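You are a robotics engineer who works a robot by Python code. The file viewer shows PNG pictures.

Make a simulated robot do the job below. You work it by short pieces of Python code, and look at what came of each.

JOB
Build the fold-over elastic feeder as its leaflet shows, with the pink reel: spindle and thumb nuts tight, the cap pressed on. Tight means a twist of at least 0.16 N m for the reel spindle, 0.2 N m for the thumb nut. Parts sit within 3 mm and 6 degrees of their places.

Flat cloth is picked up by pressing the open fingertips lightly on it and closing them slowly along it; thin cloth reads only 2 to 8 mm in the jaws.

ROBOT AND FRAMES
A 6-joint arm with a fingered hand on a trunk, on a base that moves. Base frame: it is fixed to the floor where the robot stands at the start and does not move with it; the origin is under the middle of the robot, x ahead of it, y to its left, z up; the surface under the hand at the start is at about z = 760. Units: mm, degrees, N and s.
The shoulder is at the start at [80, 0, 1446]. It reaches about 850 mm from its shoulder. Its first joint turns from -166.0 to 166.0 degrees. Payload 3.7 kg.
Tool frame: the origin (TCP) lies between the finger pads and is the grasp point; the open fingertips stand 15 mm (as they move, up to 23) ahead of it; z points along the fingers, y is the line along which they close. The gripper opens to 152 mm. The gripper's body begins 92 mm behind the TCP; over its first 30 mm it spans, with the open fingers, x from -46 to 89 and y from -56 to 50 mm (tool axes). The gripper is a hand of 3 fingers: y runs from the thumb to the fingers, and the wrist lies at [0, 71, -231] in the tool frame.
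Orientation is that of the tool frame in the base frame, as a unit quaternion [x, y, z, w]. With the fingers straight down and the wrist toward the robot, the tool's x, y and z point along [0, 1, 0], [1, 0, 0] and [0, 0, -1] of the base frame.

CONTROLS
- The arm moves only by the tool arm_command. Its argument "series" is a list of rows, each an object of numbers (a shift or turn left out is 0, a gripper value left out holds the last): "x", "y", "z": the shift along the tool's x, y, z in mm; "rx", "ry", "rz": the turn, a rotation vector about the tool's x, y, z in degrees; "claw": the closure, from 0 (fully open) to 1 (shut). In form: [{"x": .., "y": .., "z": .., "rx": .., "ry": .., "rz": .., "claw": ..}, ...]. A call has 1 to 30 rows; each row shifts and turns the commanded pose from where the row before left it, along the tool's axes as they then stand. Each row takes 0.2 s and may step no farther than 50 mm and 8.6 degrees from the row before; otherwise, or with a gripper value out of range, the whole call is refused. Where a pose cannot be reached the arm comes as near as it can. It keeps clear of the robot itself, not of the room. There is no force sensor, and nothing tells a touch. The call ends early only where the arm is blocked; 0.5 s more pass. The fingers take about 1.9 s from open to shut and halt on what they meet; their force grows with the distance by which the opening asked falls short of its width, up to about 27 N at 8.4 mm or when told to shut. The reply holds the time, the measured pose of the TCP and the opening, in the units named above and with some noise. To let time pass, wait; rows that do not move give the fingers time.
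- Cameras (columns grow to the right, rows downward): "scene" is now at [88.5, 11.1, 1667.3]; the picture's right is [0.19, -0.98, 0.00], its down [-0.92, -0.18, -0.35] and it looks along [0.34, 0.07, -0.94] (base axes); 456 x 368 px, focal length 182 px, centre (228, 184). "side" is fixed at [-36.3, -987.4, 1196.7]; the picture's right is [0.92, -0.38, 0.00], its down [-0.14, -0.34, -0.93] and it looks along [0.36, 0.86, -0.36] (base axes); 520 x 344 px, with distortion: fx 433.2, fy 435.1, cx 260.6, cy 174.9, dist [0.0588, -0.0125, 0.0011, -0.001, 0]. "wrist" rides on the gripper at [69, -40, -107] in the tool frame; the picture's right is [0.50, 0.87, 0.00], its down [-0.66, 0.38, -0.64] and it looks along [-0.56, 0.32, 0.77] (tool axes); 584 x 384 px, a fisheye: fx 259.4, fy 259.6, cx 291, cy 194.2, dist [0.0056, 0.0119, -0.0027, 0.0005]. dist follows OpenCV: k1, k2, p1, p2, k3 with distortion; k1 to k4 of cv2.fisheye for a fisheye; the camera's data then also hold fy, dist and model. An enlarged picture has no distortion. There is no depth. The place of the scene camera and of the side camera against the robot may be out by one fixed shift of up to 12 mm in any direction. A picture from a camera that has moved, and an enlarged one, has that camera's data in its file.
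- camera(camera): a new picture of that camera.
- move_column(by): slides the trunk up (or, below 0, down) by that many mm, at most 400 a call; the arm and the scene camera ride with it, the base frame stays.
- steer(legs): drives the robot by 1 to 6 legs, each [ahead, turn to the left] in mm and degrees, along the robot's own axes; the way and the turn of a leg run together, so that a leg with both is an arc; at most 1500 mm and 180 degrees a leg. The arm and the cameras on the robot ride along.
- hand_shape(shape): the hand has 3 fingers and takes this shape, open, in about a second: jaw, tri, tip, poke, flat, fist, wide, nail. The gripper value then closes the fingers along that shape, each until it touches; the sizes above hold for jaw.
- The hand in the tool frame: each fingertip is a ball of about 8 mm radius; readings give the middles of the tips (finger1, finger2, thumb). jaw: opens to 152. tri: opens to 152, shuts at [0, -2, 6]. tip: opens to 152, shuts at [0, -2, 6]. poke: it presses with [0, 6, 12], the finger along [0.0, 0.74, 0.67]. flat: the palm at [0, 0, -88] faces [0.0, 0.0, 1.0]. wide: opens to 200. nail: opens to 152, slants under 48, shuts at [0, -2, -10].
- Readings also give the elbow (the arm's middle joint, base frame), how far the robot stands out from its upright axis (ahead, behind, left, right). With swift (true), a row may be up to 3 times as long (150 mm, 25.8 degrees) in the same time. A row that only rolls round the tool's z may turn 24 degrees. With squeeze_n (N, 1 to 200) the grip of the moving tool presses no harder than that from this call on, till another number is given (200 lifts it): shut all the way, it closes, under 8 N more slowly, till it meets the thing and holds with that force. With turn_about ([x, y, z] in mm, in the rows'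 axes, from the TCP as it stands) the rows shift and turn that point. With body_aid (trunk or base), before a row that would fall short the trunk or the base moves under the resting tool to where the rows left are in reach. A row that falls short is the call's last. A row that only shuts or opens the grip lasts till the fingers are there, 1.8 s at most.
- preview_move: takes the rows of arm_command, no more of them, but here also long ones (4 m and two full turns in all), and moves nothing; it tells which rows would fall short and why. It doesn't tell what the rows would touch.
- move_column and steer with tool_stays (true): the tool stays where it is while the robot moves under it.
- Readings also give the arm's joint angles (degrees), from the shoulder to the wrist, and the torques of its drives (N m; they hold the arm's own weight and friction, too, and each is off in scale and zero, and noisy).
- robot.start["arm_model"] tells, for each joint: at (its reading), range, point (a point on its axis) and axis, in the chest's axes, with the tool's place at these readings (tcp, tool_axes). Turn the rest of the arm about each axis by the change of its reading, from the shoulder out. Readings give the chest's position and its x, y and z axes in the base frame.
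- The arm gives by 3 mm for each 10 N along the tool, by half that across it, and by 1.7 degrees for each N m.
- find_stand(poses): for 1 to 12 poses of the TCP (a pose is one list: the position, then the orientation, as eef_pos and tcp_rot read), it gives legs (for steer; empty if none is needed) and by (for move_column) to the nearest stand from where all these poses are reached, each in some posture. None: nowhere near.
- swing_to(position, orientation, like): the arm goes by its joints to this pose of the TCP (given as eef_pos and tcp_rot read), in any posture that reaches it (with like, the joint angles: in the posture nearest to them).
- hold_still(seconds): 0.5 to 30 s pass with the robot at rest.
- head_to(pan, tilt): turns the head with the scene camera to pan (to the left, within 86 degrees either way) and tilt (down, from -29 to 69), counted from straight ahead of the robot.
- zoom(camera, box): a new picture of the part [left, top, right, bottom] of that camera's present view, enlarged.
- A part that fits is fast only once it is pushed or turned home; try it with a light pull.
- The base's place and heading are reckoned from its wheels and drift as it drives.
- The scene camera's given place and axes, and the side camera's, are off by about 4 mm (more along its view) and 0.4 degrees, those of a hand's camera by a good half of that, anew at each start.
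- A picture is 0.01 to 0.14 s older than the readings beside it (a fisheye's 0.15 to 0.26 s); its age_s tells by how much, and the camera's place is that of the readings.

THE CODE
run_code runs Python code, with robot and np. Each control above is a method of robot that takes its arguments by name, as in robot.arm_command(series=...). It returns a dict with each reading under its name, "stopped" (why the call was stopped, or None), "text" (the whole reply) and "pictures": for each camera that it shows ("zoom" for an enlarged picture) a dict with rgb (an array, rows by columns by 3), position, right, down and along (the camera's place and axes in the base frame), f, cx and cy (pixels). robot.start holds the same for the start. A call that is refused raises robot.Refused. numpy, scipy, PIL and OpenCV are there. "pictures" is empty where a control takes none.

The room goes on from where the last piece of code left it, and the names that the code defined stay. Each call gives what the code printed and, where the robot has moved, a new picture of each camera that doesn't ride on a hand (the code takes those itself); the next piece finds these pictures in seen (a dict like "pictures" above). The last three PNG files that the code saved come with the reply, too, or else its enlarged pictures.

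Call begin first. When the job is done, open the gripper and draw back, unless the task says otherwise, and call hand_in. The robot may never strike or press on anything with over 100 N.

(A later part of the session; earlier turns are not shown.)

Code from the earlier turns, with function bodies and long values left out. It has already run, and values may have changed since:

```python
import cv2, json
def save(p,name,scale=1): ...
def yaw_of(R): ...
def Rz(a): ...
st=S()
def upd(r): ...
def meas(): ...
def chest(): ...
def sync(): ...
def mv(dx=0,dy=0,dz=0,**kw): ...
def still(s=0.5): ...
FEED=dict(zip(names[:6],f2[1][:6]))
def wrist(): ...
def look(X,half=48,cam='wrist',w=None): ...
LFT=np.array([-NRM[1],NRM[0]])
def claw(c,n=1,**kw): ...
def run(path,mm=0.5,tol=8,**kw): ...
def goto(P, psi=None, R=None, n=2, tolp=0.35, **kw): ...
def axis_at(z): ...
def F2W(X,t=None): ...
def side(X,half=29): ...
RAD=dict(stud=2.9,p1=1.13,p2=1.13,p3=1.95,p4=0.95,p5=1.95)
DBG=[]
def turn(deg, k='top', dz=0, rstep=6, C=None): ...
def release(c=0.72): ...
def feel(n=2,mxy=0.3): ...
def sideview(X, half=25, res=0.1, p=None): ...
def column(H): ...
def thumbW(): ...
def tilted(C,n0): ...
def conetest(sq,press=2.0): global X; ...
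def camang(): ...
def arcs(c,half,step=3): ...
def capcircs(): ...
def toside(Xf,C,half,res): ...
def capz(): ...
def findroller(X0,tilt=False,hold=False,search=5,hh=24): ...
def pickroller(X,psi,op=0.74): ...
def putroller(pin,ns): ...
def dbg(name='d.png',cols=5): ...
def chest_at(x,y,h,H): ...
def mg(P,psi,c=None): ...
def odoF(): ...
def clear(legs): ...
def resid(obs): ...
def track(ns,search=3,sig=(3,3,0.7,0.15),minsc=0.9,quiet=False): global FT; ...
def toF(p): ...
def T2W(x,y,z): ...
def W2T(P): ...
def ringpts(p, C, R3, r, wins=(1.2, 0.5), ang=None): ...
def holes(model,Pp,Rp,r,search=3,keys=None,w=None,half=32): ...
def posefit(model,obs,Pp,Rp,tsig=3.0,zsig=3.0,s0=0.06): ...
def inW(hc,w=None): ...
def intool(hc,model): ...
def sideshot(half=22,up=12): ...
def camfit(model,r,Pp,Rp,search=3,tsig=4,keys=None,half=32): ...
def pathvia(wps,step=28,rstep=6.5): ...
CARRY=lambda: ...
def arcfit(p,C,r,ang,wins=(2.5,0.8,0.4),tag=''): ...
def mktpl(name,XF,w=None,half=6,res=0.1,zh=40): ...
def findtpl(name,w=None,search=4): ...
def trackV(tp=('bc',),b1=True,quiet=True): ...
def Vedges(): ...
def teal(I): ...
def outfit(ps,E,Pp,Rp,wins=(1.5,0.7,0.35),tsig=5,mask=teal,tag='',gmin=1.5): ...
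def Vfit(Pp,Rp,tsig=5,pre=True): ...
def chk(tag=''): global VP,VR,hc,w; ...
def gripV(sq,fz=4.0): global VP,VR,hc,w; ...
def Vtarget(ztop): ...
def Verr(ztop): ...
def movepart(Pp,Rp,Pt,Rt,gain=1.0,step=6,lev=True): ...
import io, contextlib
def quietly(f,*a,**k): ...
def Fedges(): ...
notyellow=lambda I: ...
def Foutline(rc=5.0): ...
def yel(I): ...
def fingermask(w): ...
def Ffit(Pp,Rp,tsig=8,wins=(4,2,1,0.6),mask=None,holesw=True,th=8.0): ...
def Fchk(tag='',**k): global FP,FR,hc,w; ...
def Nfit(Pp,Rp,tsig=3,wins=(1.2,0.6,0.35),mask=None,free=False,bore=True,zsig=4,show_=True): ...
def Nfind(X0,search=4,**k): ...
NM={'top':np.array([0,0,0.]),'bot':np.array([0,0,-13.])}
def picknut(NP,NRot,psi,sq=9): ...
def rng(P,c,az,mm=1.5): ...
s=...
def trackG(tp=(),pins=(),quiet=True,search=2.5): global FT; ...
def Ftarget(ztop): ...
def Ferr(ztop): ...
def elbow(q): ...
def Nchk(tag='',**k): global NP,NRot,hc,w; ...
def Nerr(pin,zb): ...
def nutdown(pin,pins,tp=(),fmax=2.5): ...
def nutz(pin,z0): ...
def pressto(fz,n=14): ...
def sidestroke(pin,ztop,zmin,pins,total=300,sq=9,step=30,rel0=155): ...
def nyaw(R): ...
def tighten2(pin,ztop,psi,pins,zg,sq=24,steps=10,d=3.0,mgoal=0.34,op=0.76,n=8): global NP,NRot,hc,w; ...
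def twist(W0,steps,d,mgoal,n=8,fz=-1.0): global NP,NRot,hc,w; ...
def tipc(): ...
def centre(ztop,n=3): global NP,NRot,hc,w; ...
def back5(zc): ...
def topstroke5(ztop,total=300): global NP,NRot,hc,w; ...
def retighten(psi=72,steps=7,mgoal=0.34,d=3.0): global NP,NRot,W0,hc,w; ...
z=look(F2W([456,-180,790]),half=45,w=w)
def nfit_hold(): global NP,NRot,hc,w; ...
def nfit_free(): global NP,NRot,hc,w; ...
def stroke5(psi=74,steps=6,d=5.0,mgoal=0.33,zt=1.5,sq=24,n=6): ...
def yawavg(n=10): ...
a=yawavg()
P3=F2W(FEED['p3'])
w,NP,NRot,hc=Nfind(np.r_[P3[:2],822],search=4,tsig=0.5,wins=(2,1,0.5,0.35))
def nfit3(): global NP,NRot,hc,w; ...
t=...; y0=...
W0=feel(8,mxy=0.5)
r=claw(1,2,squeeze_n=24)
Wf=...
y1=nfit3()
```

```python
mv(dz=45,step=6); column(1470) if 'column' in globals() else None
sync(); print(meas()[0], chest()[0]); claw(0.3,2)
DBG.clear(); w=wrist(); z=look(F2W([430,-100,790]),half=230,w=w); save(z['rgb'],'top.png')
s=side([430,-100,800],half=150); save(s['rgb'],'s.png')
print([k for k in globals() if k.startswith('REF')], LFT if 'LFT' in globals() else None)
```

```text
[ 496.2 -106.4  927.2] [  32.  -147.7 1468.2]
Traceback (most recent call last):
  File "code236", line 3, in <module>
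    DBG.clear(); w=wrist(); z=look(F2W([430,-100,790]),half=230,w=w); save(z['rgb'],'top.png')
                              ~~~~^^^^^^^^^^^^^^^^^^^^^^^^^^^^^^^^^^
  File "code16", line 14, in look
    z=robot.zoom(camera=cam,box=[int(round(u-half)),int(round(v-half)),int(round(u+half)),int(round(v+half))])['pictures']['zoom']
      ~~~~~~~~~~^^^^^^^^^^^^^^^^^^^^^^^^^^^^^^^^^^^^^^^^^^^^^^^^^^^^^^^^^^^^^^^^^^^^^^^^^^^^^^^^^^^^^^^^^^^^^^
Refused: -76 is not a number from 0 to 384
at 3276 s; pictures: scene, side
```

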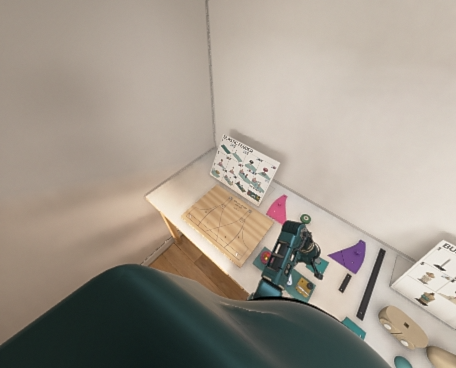

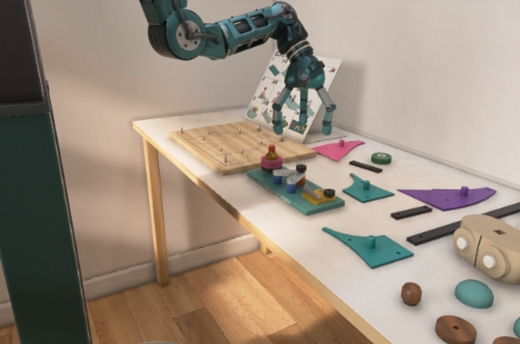

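```python
w=wrist(); z=look(F2W([430,-100,790]),half=130,w=w); save(z['rgb'],'top.png')
s=robot.zoom(camera='side',box=[240,132,352,222])['pictures']['zoom']; save(cv2.resize(s['rgb'],None,fx=2,fy=2,interpolation=cv2.INTER_CUBIC),'s.png')
l=robot.zoom(camera='scene',box=[205,128,289,212])['pictures']['zoom']; save(cv2.resize(l['rgb'],None,fx=2.5,fy=2.5,interpolation=cv2.INTER_CUBIC),'l.png')
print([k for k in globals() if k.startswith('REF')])
import glob,os; print([f for f in sorted(glob.glob('*.png'),key=os.path.getmtime) if 'zoom' not in f and not f[0].isdigit()][:80], os.getcwd())
```

```text
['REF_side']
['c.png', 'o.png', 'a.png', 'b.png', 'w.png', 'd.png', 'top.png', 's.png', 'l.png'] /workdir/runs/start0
at 3276 s; pictures: top.png, s.png, l.png
```

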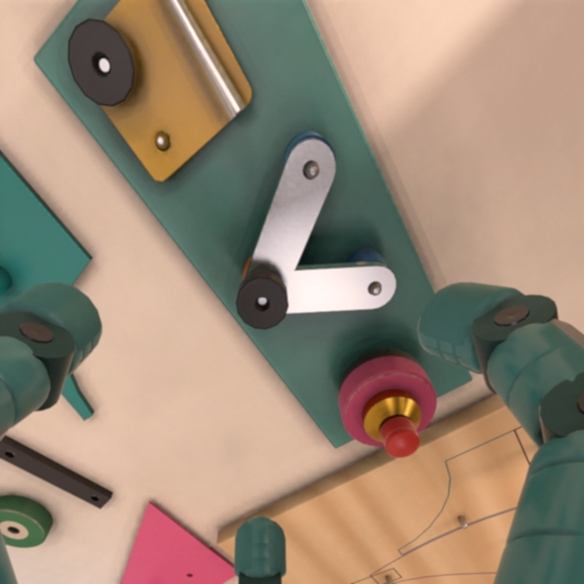

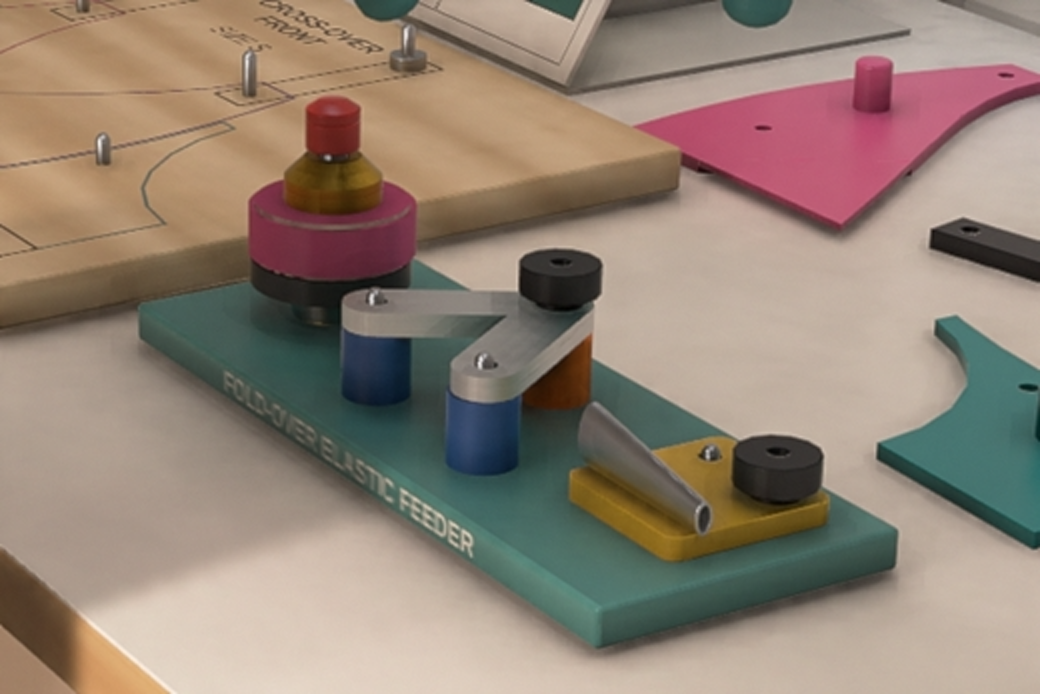

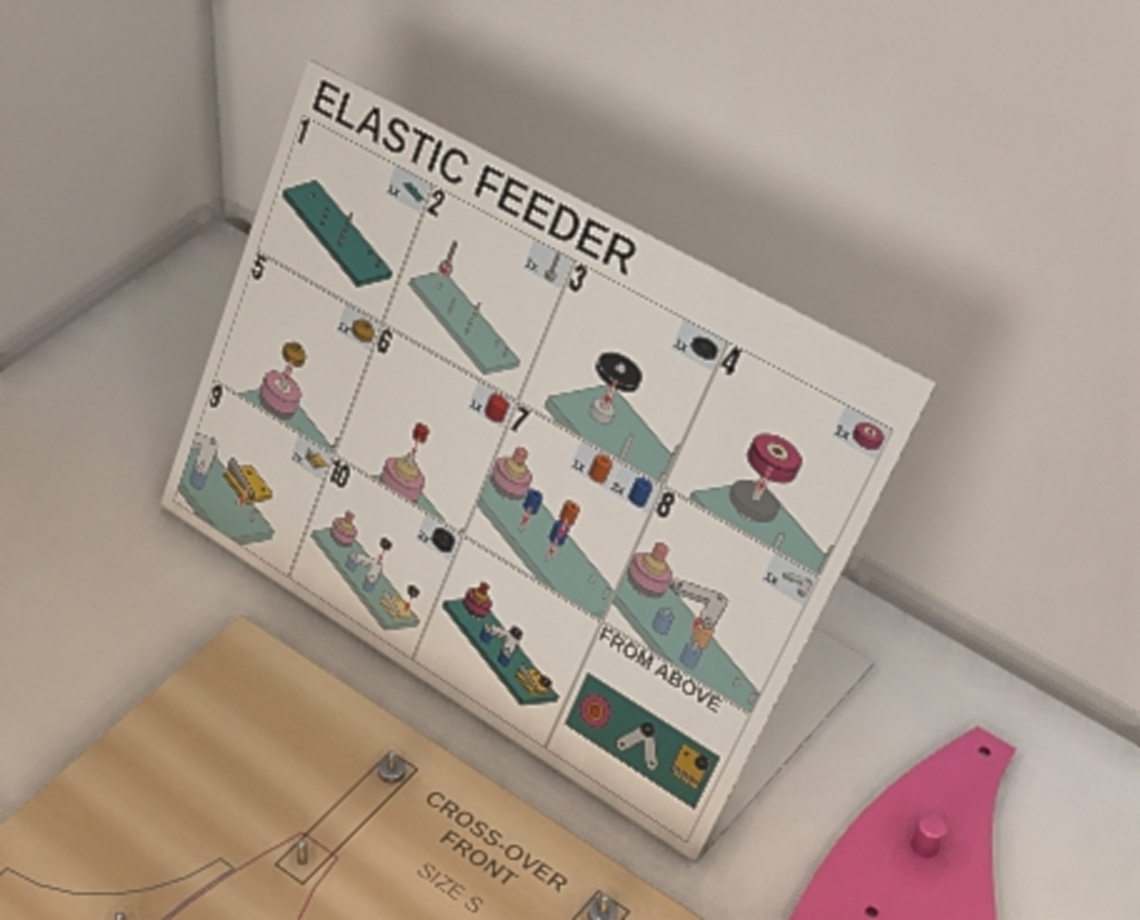

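```python
claw(0.0,2); column(1520); sync()
try:
    run(pathvia([([400,-160,st.P[2]],120)])); still()
except Exception as e: print(e)
print(meas()[0])
now=robot.camera(camera='side')['pictures']['side']['rgb']; ref=robot.start['pictures']['side']['rgb']
save(cv2.resize(np.vstack([ref[60:,120:],now[60:,120:]]),None,fx=2.6,fy=2.6,interpolation=cv2.INTER_CUBIC),'cmp.png')
save(np.hstack([sideview([408.35,2.33,835],half=28,res=0.09),sideview([408.35,2.33,795],half=28,res=0.09)]),'cap.png')
```

```text
[ 399.1 -161.   935.5]
at 3280 s; pictures: scene, side, cmp.png, cap.png
```

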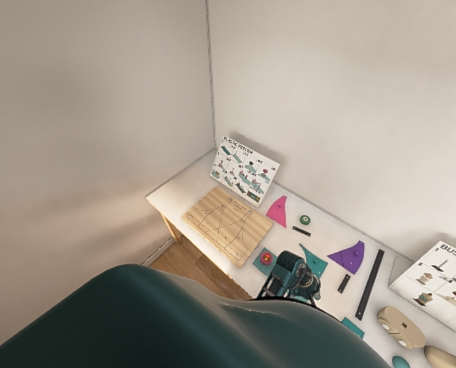

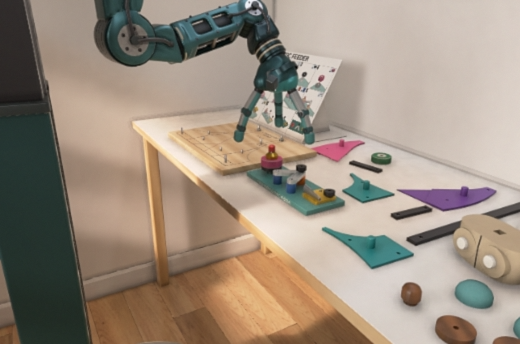

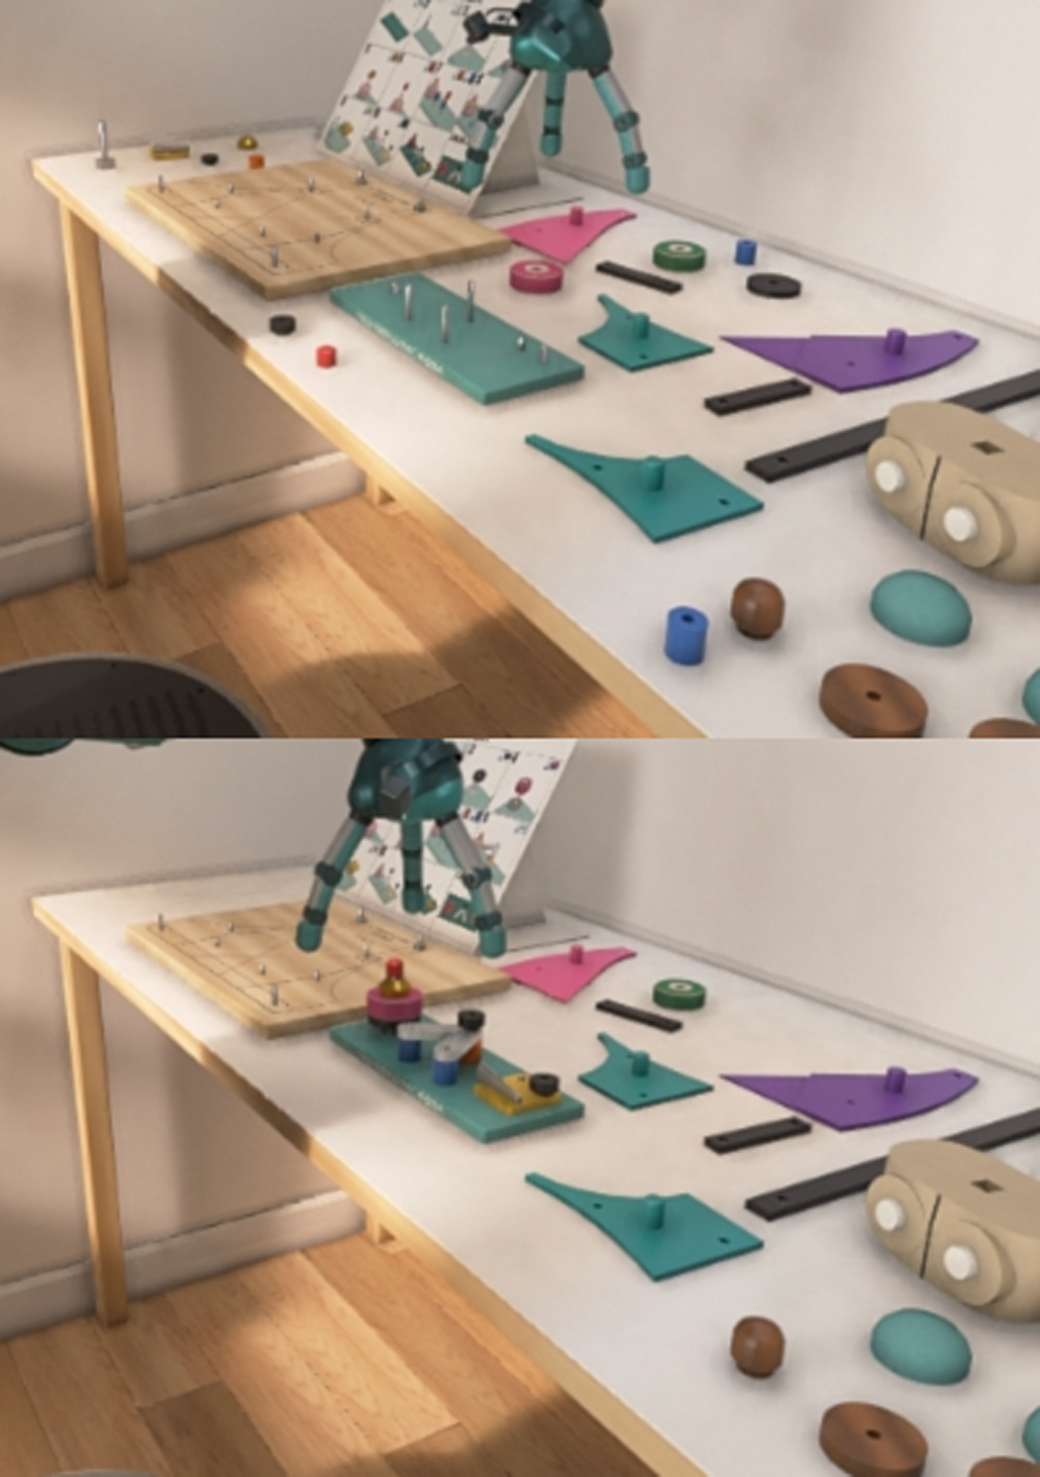

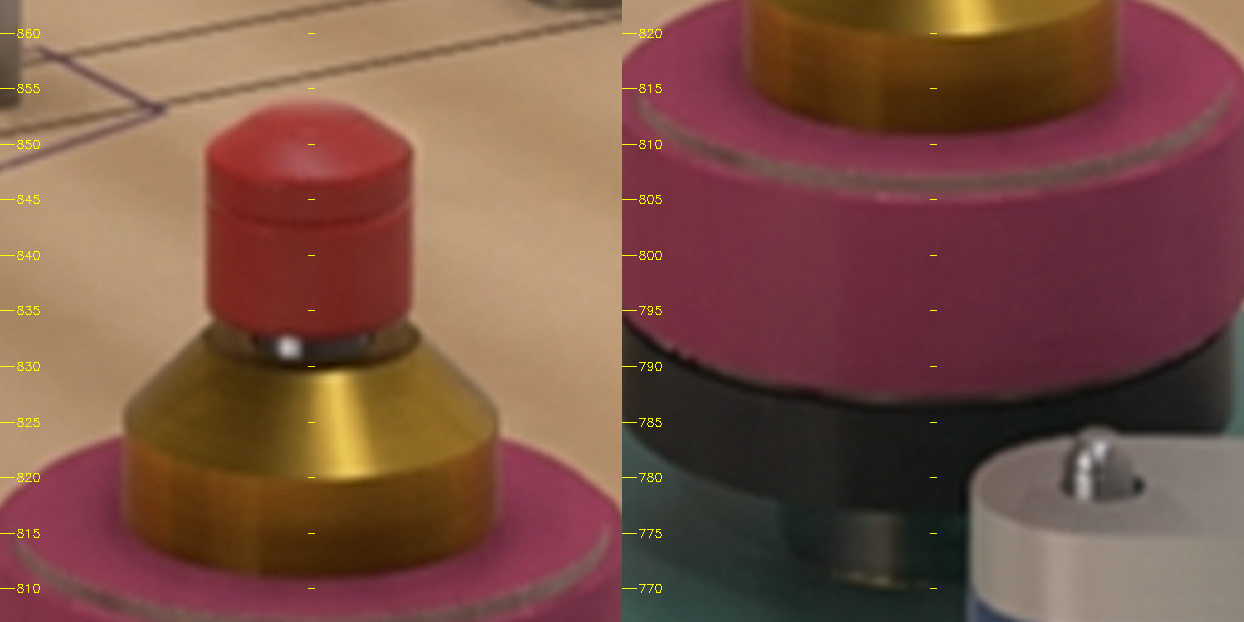

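```python
print(RAD)
for k in ('SP','CAPF','PF','CONE','CN','PK','LP','RC'):
    v=globals().get(k); print(k, v if not isinstance(v,dict) else {a:getattr(b,'shape',b) for a,b in v.items()})
fs=sorted(glob.glob('*_zoom.png'),key=lambda f:int(f.split('_')[0])); print(len(fs), fs[:5], fs[-3:])
pics={k:v for k,v in globals().items() if isinstance(v,dict) and 'rgb' in v}; print(list(pics))
```

```text
{'stud': 2.9, 'p1': 1.13, 'p2': 1.13, 'p3': 1.95, 'p4': 0.95, 'p5': 1.95, 'sp': 3.25}
SP [408.35   2.33 845.  ]
CAPF [ 294.5 -100.8  770. ]
PF [280, -19]
CONE [(10, 0, None), (5.65, 0, None)]
CN [470. 720. 770.]
PK [577.32  -5.71 779.92]
LP {'cone': (3,), 'orange': (3,), 'nut1': (3,), 'Va': (3,), 'V1': (3,), 'V2': (3,), 'leaf': (3,), 'edgeL': (3,), 'edgeL2': (3,), 'fold': (3,)}
RC 9.32
0 [] []
['zl', 'zm', 'zr', 'zs', 'z', 'p', 's', 'w', 's1', 's2', 'sd', 'zc', 'REF_side', 'z1', 'z2', 'z3', 'zpre', 'zg', 'zg2', 'zh2', 'wF', 'sF', 'zt_', 'zt2', 'zF', 'sA', 'sB', 'zA', 'zB', 'wL', 'zV', 'ps', 'zd', 'zsF', 'zcF', 'zdF', 'w1', 'zf1', 'w2', 'zf2', 'l']
at 3280 s; pictures: none, as the robot has not moved
```

```python
DBG.clear()
ks=[k for k in pics if k not in('w','s','l','z','REF_side')]
tiles=[]
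for k in ks:
    im=pics[k]['rgb']; h,wd=im.shape[:2]; f=270/max(h,wd); t=np.zeros((270,270,3),np.uint8); r=cv2.resize(im,(int(wd*f),int(h*f)),interpolation=cv2.INTER_AREA); t[:r.shape[0],:r.shape[1]]=r; cv2.putText(t,k,(4,16),0,0.6,(255,255,0),2); tiles.append(t)
while len(tiles)%7: tiles.append(np.zeros((270,270,3),np.uint8))
save(np.vstack([np.hstack(tiles[i:i+7]) for i in range(0,len(tiles),7)]),'all.png')
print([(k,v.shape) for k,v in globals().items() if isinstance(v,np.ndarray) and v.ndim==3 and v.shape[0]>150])
```

```text
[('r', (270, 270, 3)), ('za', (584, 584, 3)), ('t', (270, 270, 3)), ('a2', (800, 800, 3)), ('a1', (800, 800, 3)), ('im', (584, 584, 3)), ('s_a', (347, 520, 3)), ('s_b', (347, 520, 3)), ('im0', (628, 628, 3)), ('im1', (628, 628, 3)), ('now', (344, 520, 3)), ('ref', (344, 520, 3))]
at 3280 s; pictures: all.png
```

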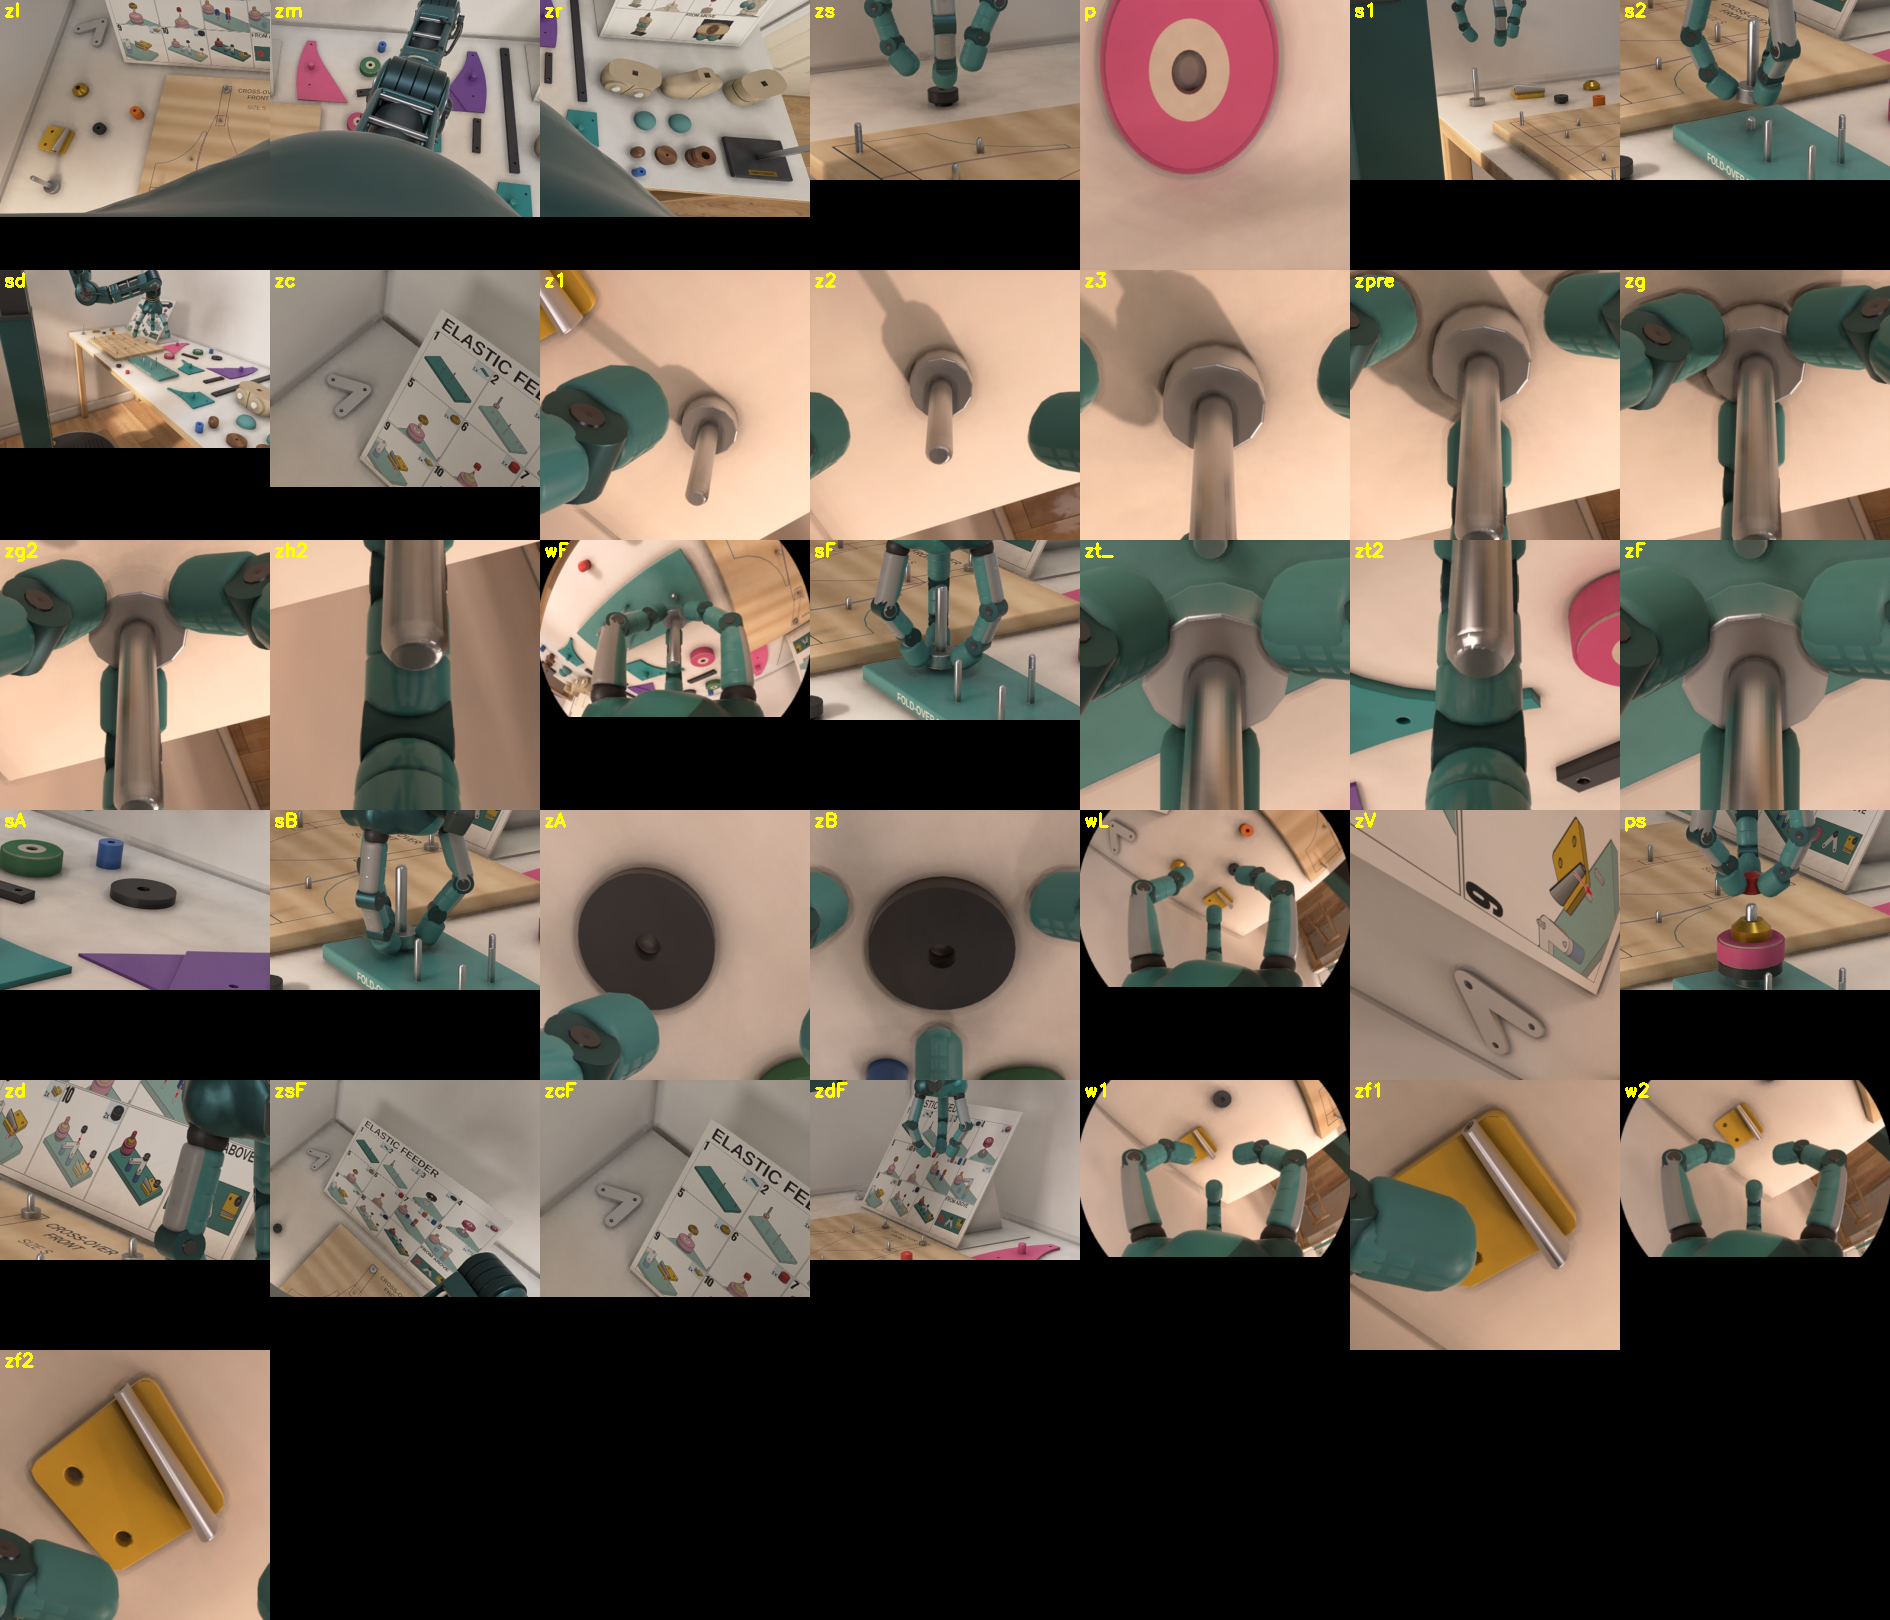

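```python
sync(); print(chest()[0])
for P_,ps_ in (([330,-170,1000],150),([350,-170,985],150),([380,-170,970],150)):
    m=mg(P_,ps_); print(P_,m)
    if m is not None and m>3:
        run(pathvia([(P_,ps_)])); break
upd(robot.hold_still(seconds=2)); print(meas()[0], st.last['opening'])
s=robot.zoom(camera='side',box=[240,132,352,222])['pictures']['zoom']; save(cv2.resize(s['rgb'],None,fx=2,fy=2,interpolation=cv2.INTER_CUBIC),'s.png')
```

```text
[  31.7 -149.5 1477.3]
[330, -170, 1000] 9
[ 329.1 -171.1 1001.1] 152.0
at 3284 s; pictures: scene, side, s.png
```

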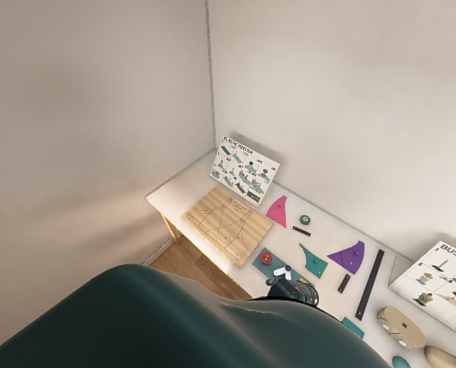

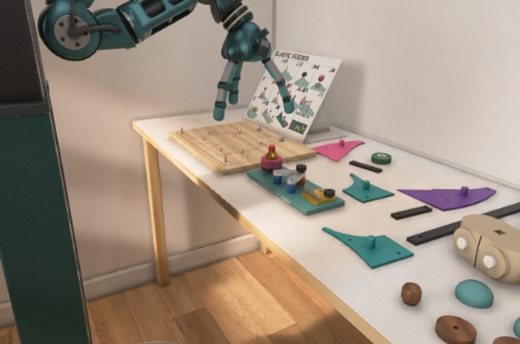

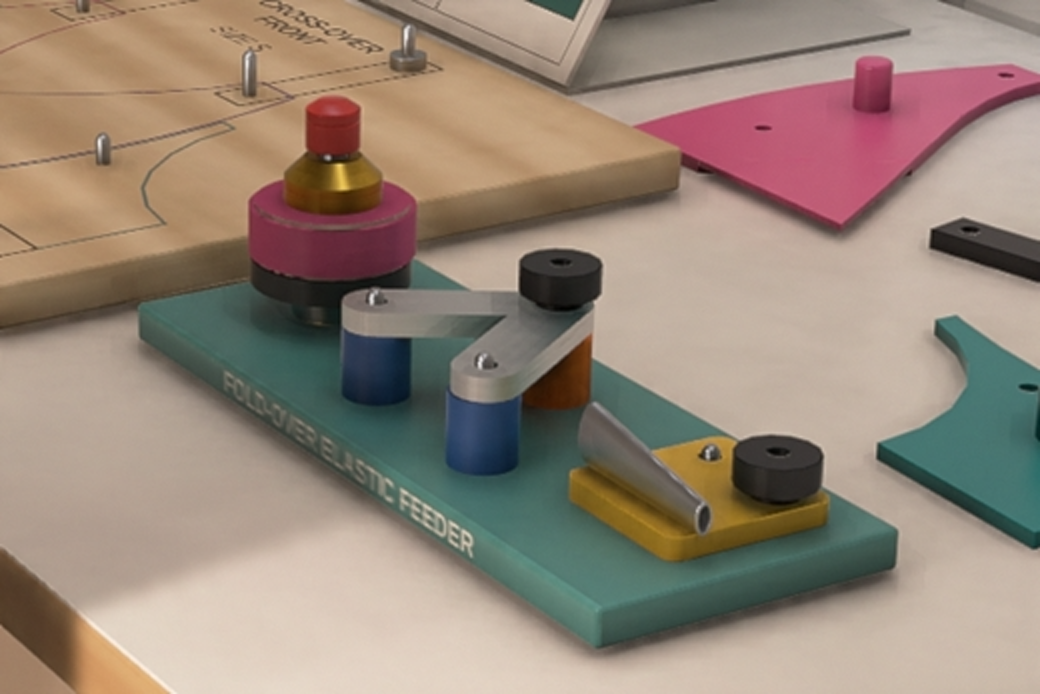

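Request:
hand_in()

```text
Handed in.
```

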